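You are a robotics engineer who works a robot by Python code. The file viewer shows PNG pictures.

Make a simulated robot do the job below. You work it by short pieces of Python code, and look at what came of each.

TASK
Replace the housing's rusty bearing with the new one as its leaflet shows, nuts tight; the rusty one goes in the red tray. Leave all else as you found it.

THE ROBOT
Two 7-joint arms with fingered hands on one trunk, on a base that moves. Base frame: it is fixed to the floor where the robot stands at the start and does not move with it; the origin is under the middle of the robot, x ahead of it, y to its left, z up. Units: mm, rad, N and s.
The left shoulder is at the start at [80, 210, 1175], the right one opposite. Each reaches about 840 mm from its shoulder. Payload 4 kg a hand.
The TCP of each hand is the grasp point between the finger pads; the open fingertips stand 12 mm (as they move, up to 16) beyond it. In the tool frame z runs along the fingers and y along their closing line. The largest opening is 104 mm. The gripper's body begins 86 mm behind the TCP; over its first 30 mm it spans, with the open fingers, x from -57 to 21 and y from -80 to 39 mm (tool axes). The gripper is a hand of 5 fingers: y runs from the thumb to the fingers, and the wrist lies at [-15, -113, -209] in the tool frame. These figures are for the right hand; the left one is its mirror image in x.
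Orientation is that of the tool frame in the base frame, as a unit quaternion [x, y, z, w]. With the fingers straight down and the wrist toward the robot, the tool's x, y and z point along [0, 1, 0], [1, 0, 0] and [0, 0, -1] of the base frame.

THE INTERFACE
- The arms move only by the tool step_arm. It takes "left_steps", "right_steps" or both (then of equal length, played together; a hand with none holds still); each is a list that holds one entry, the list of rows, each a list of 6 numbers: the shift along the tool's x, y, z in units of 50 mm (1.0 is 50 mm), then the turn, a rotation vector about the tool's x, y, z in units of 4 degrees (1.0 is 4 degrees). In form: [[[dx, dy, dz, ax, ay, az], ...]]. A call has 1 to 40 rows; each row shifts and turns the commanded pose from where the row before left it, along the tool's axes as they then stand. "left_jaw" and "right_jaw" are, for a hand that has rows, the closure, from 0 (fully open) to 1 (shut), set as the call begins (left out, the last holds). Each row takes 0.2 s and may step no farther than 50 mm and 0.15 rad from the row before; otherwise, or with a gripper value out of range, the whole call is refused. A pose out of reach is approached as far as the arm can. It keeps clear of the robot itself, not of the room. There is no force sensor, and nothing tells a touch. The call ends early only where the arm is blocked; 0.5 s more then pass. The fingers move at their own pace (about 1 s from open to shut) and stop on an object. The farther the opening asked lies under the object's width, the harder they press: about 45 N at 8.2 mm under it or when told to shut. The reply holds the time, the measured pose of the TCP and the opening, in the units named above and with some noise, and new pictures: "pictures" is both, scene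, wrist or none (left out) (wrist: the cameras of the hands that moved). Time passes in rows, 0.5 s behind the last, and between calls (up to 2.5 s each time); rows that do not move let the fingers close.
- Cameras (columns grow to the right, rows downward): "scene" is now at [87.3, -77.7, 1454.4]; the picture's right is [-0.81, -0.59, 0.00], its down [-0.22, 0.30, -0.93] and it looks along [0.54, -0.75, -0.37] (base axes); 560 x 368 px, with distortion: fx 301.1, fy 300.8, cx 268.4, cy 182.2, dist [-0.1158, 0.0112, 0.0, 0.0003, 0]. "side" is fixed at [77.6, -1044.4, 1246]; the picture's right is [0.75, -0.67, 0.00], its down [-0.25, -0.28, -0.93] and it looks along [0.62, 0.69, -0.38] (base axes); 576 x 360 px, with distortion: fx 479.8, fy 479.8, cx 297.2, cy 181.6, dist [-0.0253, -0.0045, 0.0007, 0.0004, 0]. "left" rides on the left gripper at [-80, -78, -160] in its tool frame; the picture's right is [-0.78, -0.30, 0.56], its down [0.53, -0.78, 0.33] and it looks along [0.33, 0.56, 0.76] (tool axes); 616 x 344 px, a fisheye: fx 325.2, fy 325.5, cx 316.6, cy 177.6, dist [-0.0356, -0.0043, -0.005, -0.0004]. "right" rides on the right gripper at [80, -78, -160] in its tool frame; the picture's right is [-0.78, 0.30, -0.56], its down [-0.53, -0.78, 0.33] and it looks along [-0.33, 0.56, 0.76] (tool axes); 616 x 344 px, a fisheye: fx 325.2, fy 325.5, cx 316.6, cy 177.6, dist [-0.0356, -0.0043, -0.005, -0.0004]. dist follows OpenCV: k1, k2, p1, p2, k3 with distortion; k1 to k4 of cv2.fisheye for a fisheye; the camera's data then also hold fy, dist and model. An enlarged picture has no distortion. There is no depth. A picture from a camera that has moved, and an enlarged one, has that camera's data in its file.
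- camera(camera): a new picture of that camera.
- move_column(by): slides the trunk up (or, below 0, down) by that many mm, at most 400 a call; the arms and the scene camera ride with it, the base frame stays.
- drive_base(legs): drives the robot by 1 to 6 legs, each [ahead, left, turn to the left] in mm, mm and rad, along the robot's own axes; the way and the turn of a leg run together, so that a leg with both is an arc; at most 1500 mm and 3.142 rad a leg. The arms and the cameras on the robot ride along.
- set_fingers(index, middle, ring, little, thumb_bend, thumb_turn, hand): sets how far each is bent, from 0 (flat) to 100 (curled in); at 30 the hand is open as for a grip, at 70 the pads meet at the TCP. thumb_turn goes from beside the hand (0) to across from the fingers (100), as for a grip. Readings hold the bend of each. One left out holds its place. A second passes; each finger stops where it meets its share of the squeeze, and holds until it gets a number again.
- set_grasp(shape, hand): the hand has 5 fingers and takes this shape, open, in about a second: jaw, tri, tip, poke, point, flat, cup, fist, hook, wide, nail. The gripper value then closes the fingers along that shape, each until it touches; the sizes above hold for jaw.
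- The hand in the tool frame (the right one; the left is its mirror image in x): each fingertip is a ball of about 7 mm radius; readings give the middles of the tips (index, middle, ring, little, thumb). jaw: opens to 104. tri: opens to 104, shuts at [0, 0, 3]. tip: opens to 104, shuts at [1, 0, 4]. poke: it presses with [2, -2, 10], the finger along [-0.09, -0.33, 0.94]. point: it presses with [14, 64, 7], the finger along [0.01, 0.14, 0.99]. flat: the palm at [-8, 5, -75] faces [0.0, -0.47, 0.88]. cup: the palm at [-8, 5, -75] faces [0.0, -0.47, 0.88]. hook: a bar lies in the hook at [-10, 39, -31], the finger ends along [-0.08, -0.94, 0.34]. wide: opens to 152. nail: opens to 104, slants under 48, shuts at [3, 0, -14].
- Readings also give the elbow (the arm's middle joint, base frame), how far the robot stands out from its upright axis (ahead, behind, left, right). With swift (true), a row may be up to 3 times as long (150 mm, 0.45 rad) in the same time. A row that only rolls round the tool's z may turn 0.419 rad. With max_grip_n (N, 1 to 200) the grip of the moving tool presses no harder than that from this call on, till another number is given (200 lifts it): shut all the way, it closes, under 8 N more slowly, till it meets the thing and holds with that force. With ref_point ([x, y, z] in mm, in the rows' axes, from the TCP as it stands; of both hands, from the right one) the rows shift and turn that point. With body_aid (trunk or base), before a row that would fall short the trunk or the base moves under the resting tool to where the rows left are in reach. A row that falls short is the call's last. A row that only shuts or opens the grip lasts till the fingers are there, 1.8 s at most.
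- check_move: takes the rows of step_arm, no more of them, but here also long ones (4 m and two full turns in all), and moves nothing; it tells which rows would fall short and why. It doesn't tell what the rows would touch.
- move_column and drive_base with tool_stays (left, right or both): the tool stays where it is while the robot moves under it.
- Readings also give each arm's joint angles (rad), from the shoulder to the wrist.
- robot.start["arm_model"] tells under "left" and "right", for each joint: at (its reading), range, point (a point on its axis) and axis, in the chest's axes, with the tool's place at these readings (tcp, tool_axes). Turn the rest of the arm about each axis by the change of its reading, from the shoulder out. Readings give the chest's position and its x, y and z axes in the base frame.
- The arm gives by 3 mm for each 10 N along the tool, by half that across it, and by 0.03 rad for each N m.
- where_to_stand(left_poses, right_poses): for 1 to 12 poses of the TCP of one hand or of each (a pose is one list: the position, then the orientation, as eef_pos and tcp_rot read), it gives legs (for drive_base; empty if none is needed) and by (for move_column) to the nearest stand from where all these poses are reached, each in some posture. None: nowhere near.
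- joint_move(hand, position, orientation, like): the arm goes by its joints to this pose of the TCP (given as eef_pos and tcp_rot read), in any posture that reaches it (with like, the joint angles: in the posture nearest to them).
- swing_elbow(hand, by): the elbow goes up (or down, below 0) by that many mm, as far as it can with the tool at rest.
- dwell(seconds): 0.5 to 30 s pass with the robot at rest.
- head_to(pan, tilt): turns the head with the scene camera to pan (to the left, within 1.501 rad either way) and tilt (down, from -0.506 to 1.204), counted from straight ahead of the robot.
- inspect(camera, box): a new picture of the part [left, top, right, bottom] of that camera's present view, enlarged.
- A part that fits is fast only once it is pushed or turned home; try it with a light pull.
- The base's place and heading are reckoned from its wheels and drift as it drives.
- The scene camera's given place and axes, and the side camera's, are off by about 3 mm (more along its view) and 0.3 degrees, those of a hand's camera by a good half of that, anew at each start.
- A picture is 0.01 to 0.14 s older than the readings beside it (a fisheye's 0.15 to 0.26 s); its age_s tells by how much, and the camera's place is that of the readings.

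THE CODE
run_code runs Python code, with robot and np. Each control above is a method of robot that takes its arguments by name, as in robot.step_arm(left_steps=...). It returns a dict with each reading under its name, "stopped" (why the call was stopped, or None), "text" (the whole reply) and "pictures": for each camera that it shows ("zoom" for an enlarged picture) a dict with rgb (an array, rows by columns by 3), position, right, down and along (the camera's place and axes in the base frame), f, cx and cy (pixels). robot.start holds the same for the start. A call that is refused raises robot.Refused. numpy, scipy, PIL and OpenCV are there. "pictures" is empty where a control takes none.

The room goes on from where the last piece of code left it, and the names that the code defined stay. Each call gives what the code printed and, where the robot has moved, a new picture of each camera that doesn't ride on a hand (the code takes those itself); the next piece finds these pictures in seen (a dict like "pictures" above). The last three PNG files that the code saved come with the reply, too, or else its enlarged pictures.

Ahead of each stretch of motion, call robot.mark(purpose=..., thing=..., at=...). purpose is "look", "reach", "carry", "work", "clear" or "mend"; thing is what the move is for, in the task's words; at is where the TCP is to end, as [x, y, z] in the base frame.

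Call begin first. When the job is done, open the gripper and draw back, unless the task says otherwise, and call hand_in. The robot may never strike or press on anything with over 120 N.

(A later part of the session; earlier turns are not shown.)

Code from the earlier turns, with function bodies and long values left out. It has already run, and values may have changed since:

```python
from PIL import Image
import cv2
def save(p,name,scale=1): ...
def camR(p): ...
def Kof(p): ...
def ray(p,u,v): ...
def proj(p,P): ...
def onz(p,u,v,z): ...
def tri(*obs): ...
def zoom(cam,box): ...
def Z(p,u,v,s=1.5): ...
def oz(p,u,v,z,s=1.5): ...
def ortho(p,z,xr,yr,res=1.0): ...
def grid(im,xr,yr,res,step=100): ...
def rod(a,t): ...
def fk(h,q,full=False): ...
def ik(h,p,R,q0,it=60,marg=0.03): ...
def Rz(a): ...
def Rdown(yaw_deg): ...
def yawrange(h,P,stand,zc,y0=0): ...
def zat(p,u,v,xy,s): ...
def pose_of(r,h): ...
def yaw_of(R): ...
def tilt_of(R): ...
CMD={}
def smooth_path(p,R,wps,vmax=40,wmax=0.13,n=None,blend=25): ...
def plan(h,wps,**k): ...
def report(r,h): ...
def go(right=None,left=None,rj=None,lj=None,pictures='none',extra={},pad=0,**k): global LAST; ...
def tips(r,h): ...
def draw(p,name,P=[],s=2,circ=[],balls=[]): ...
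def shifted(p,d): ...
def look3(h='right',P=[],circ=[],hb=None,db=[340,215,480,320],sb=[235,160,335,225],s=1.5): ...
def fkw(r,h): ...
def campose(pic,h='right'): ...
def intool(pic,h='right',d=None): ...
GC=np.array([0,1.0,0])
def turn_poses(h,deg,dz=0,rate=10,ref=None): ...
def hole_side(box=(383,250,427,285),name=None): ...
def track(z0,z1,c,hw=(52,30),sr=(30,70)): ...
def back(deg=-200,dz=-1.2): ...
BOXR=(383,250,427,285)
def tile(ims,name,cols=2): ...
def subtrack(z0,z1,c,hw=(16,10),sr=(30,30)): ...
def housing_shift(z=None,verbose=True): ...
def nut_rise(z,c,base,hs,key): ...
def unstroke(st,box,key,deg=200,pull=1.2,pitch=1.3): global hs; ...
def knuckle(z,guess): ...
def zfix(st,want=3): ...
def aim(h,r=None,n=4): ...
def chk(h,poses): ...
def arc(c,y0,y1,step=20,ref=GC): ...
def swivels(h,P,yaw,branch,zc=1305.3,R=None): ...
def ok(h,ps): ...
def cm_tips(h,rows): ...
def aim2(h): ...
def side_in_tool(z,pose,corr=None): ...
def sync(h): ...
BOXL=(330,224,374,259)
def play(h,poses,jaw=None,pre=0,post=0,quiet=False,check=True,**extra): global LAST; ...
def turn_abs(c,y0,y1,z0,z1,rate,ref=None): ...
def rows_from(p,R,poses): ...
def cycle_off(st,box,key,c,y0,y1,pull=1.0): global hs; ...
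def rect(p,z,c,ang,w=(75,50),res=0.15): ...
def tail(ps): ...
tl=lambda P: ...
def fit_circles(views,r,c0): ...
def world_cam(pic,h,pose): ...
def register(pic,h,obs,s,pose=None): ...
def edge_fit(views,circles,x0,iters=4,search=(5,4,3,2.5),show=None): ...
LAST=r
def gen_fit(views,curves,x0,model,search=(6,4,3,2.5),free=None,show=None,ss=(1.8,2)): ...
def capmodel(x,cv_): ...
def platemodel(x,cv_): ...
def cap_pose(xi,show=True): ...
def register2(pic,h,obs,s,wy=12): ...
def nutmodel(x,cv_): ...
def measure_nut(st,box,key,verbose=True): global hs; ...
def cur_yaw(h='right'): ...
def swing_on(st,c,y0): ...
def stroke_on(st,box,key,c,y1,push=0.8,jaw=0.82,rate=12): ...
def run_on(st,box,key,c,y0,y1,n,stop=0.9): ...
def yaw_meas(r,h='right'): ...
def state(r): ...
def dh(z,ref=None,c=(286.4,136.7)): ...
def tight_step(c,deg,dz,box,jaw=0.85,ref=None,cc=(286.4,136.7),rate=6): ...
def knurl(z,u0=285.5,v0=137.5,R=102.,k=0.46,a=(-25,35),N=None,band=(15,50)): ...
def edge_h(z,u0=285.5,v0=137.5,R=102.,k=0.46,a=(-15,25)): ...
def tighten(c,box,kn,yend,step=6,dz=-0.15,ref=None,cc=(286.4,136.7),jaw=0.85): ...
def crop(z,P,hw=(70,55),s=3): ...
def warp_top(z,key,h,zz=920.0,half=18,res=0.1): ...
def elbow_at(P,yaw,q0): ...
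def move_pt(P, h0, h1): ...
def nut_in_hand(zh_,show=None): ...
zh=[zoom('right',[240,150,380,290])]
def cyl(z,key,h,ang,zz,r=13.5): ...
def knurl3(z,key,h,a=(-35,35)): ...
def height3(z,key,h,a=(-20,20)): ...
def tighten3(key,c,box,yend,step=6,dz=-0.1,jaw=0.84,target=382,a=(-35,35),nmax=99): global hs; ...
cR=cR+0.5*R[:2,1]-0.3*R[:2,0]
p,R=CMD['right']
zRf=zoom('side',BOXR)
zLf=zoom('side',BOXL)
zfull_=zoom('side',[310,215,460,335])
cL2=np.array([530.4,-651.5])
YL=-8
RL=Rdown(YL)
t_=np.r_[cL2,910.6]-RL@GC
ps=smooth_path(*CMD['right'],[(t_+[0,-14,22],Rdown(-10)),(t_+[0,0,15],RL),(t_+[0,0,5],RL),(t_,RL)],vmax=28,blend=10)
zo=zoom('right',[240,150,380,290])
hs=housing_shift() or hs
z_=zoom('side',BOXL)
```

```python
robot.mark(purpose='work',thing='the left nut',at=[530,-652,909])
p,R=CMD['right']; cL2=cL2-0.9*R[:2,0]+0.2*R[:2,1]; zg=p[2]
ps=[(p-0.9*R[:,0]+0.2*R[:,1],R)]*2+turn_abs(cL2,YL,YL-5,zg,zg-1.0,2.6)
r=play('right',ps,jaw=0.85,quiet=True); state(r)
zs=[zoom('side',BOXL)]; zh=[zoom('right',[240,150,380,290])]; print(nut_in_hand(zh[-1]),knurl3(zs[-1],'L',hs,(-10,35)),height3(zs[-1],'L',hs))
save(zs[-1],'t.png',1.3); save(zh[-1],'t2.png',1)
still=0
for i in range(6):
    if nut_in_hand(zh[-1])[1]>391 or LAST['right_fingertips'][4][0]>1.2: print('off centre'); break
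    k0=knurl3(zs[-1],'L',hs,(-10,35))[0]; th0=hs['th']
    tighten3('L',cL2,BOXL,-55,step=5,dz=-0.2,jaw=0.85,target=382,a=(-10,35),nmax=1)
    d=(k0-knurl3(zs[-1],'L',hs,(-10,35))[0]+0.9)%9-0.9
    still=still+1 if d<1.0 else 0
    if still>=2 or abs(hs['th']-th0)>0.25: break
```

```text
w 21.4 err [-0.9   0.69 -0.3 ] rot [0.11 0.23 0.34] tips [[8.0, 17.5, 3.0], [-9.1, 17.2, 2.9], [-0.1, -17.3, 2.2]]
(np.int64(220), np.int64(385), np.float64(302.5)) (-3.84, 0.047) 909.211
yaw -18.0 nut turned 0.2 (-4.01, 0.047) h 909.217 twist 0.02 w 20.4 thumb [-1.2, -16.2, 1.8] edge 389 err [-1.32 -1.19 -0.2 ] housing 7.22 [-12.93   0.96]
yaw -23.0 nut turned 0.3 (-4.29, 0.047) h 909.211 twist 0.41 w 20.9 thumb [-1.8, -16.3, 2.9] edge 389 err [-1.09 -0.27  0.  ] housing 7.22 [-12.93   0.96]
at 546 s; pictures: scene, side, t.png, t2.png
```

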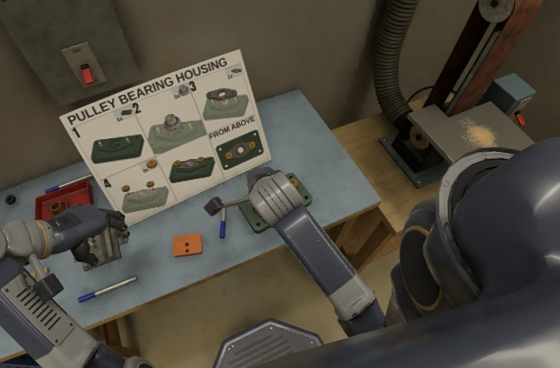

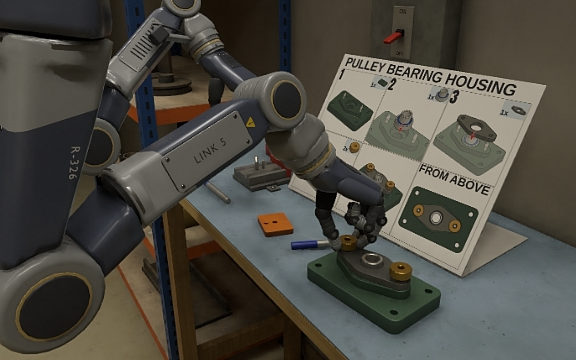

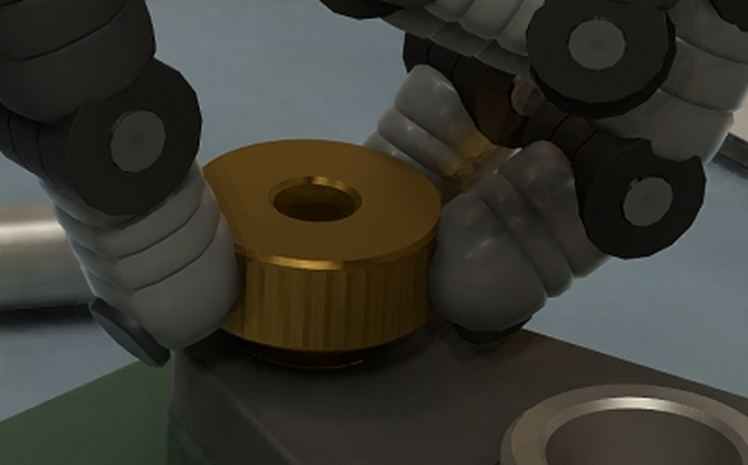

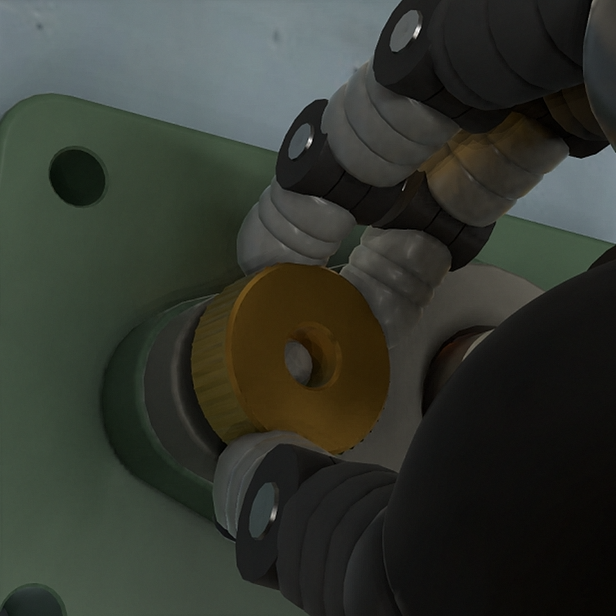

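```python
robot.mark(purpose='clear',thing='the left nut',at=[470,-660,1010])
sync('right'); sync('left'); p,R=CMD['right']
r=play('right',[(p+[0,0,6],R),(p+[0,0,24],R)],jaw=0.6,pre=2,quiet=True)
p,R=CMD['right']; pl,Rl=CMD['left']
wr=[(p+[-8,0,35],R),(np.array([470,-660,1010.]),Rdown(-12))]; wl=[(pl+[-55,8,25],Rl)]
print(ok('right',smooth_path(p,R,wr)),ok('left',smooth_path(pl,Rl,wl)))
r=go(right=wr,left=wl,rj=0.0,lj=0.0,vmax=25)
hs=housing_shift() or hs
zRf=zoom('side',BOXR); zLf=zoom('side',BOXL)
print('R',height3(zRf,'R',hs),knurl3(zRf,'R',hs),'L',height3(zLf,'L',hs),knurl3(zLf,'L',hs,(-10,35)))
save(zoom('side',[300,210,460,340]),'a.png',2); save(zoom('scene',[0,130,330,330]),'b.png',2); save(zoom('side',[225,125,325,200]),'c.png',1.6)
```

```text
OK OK
right pos [ 470.6 -661.5 1010.6] yaw -12.2 tilt [0.25 0.05] | err [ 0.6 -1.5  0.6] [ 0.06 -0.25 -0.18] w 96.9 elb [139.1, -644.9, 1010.1] t 549.9 
left pos [ 505.  -331.3 1024.5] yaw -65.2 tilt [-0.06 -0.25] | err [ 0.1  0.7 -0.5] [-0.25  0.06 -0.18] w 97.8 elb [274.2, -240.0, 1006.8] t 549.9 
housing turn 7.22 shift at R [-7.02  0.33] L [-18.85   1.56] n 3
R 909.151 (-0.8, 0.021) L 909.318 (-4.35, 0.03)
at 552 s; pictures: scene, side, a.png, b.png, c.png
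```

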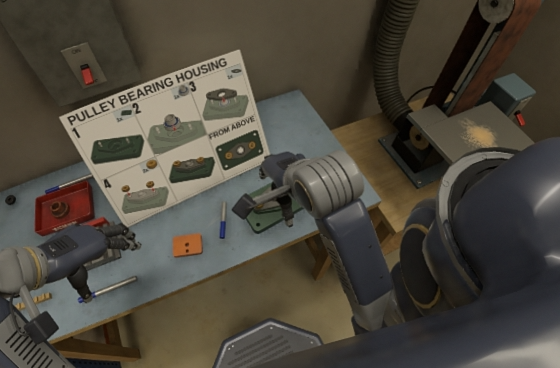

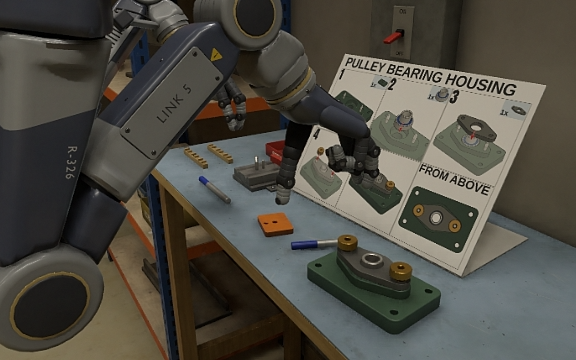

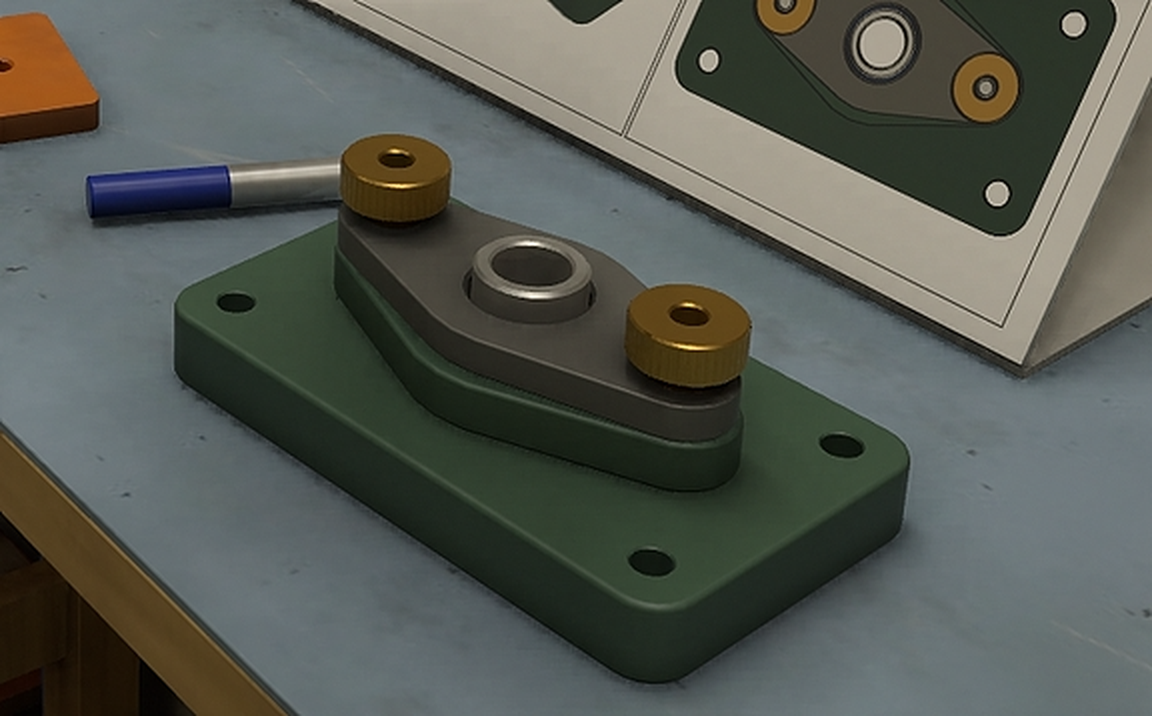

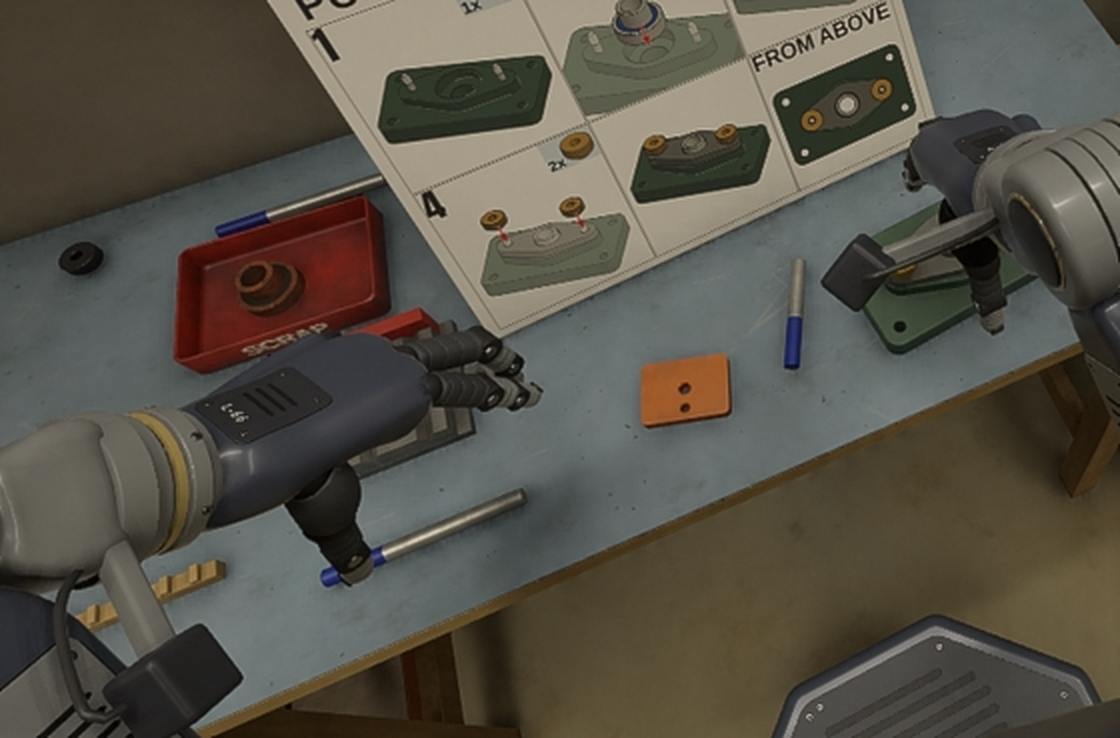

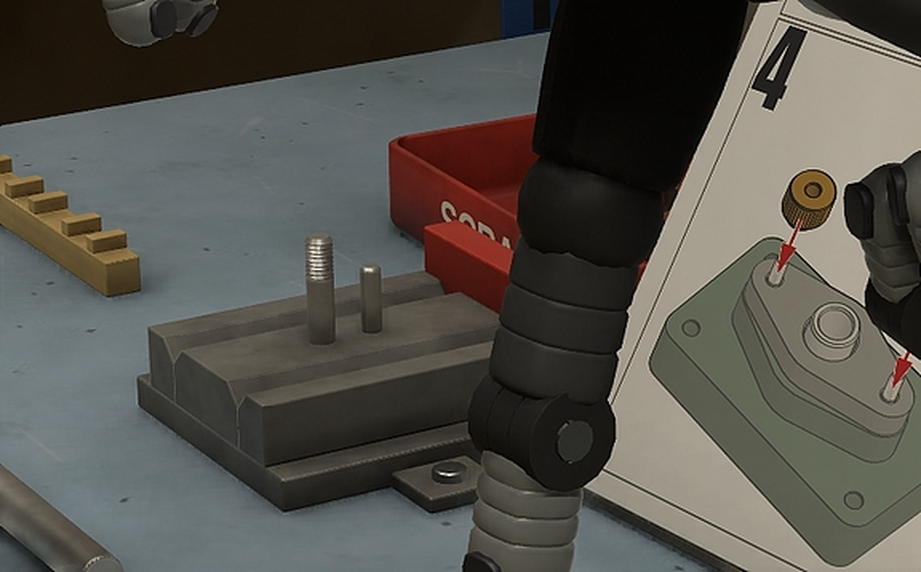

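```python
a=robot.start['pictures']['side']['rgb'] if 'pictures' in robot.start else robot.start['side']['rgb']
b=robot.camera(camera='side')['pictures']['side']['rgb']
Image.fromarray(np.vstack([cv2.resize(x[0:360,140:576],None,fx=2,fy=2,interpolation=cv2.INTER_CUBIC) for x in (a,b)])).save('cmp.png')
```

```text
at 554 s; pictures: cmp.png
```

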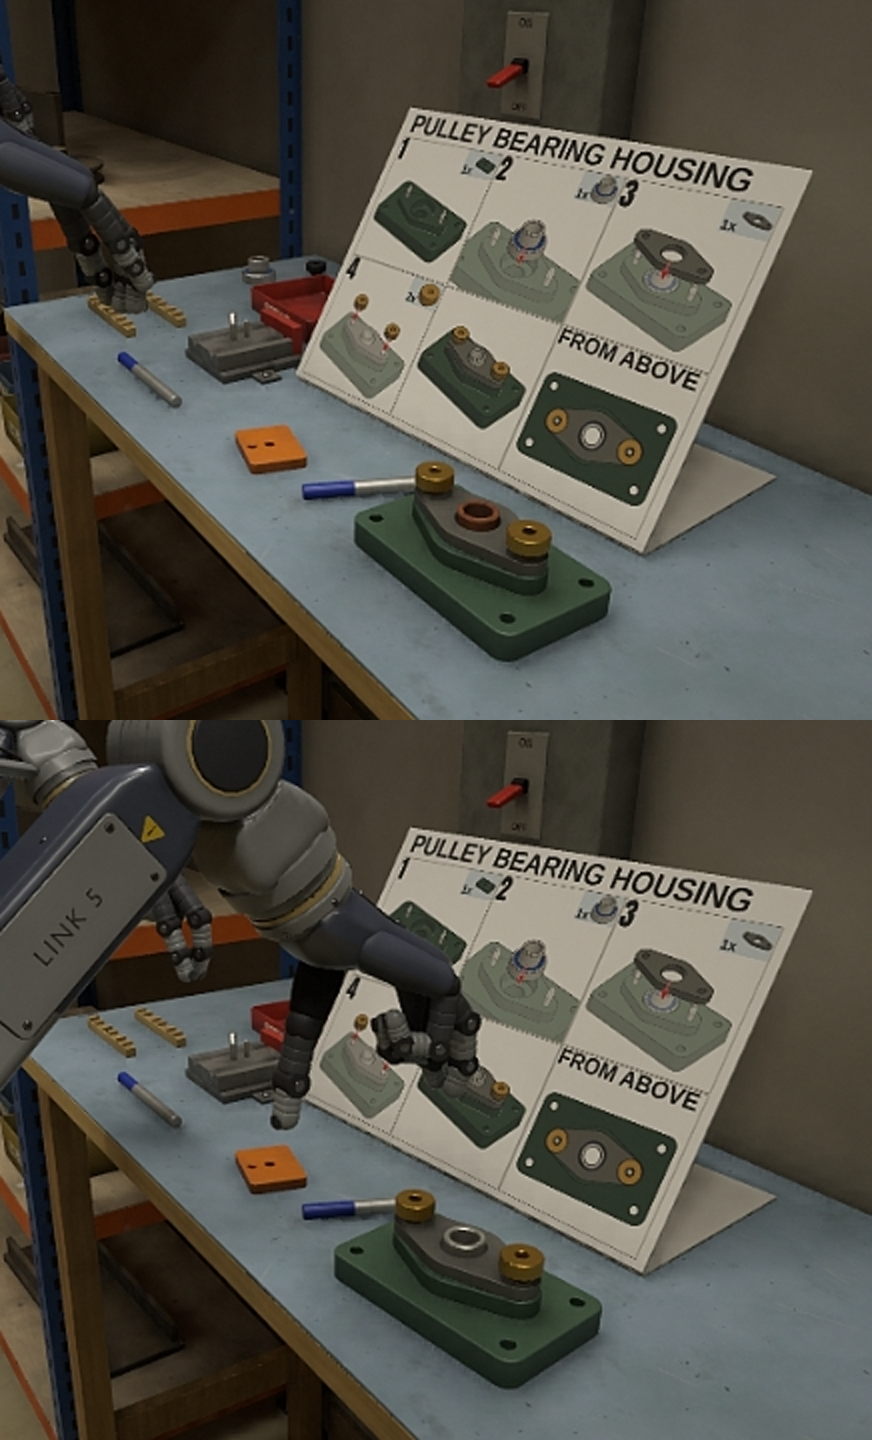

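Request:
hand_in()

```text
Handed in.
```

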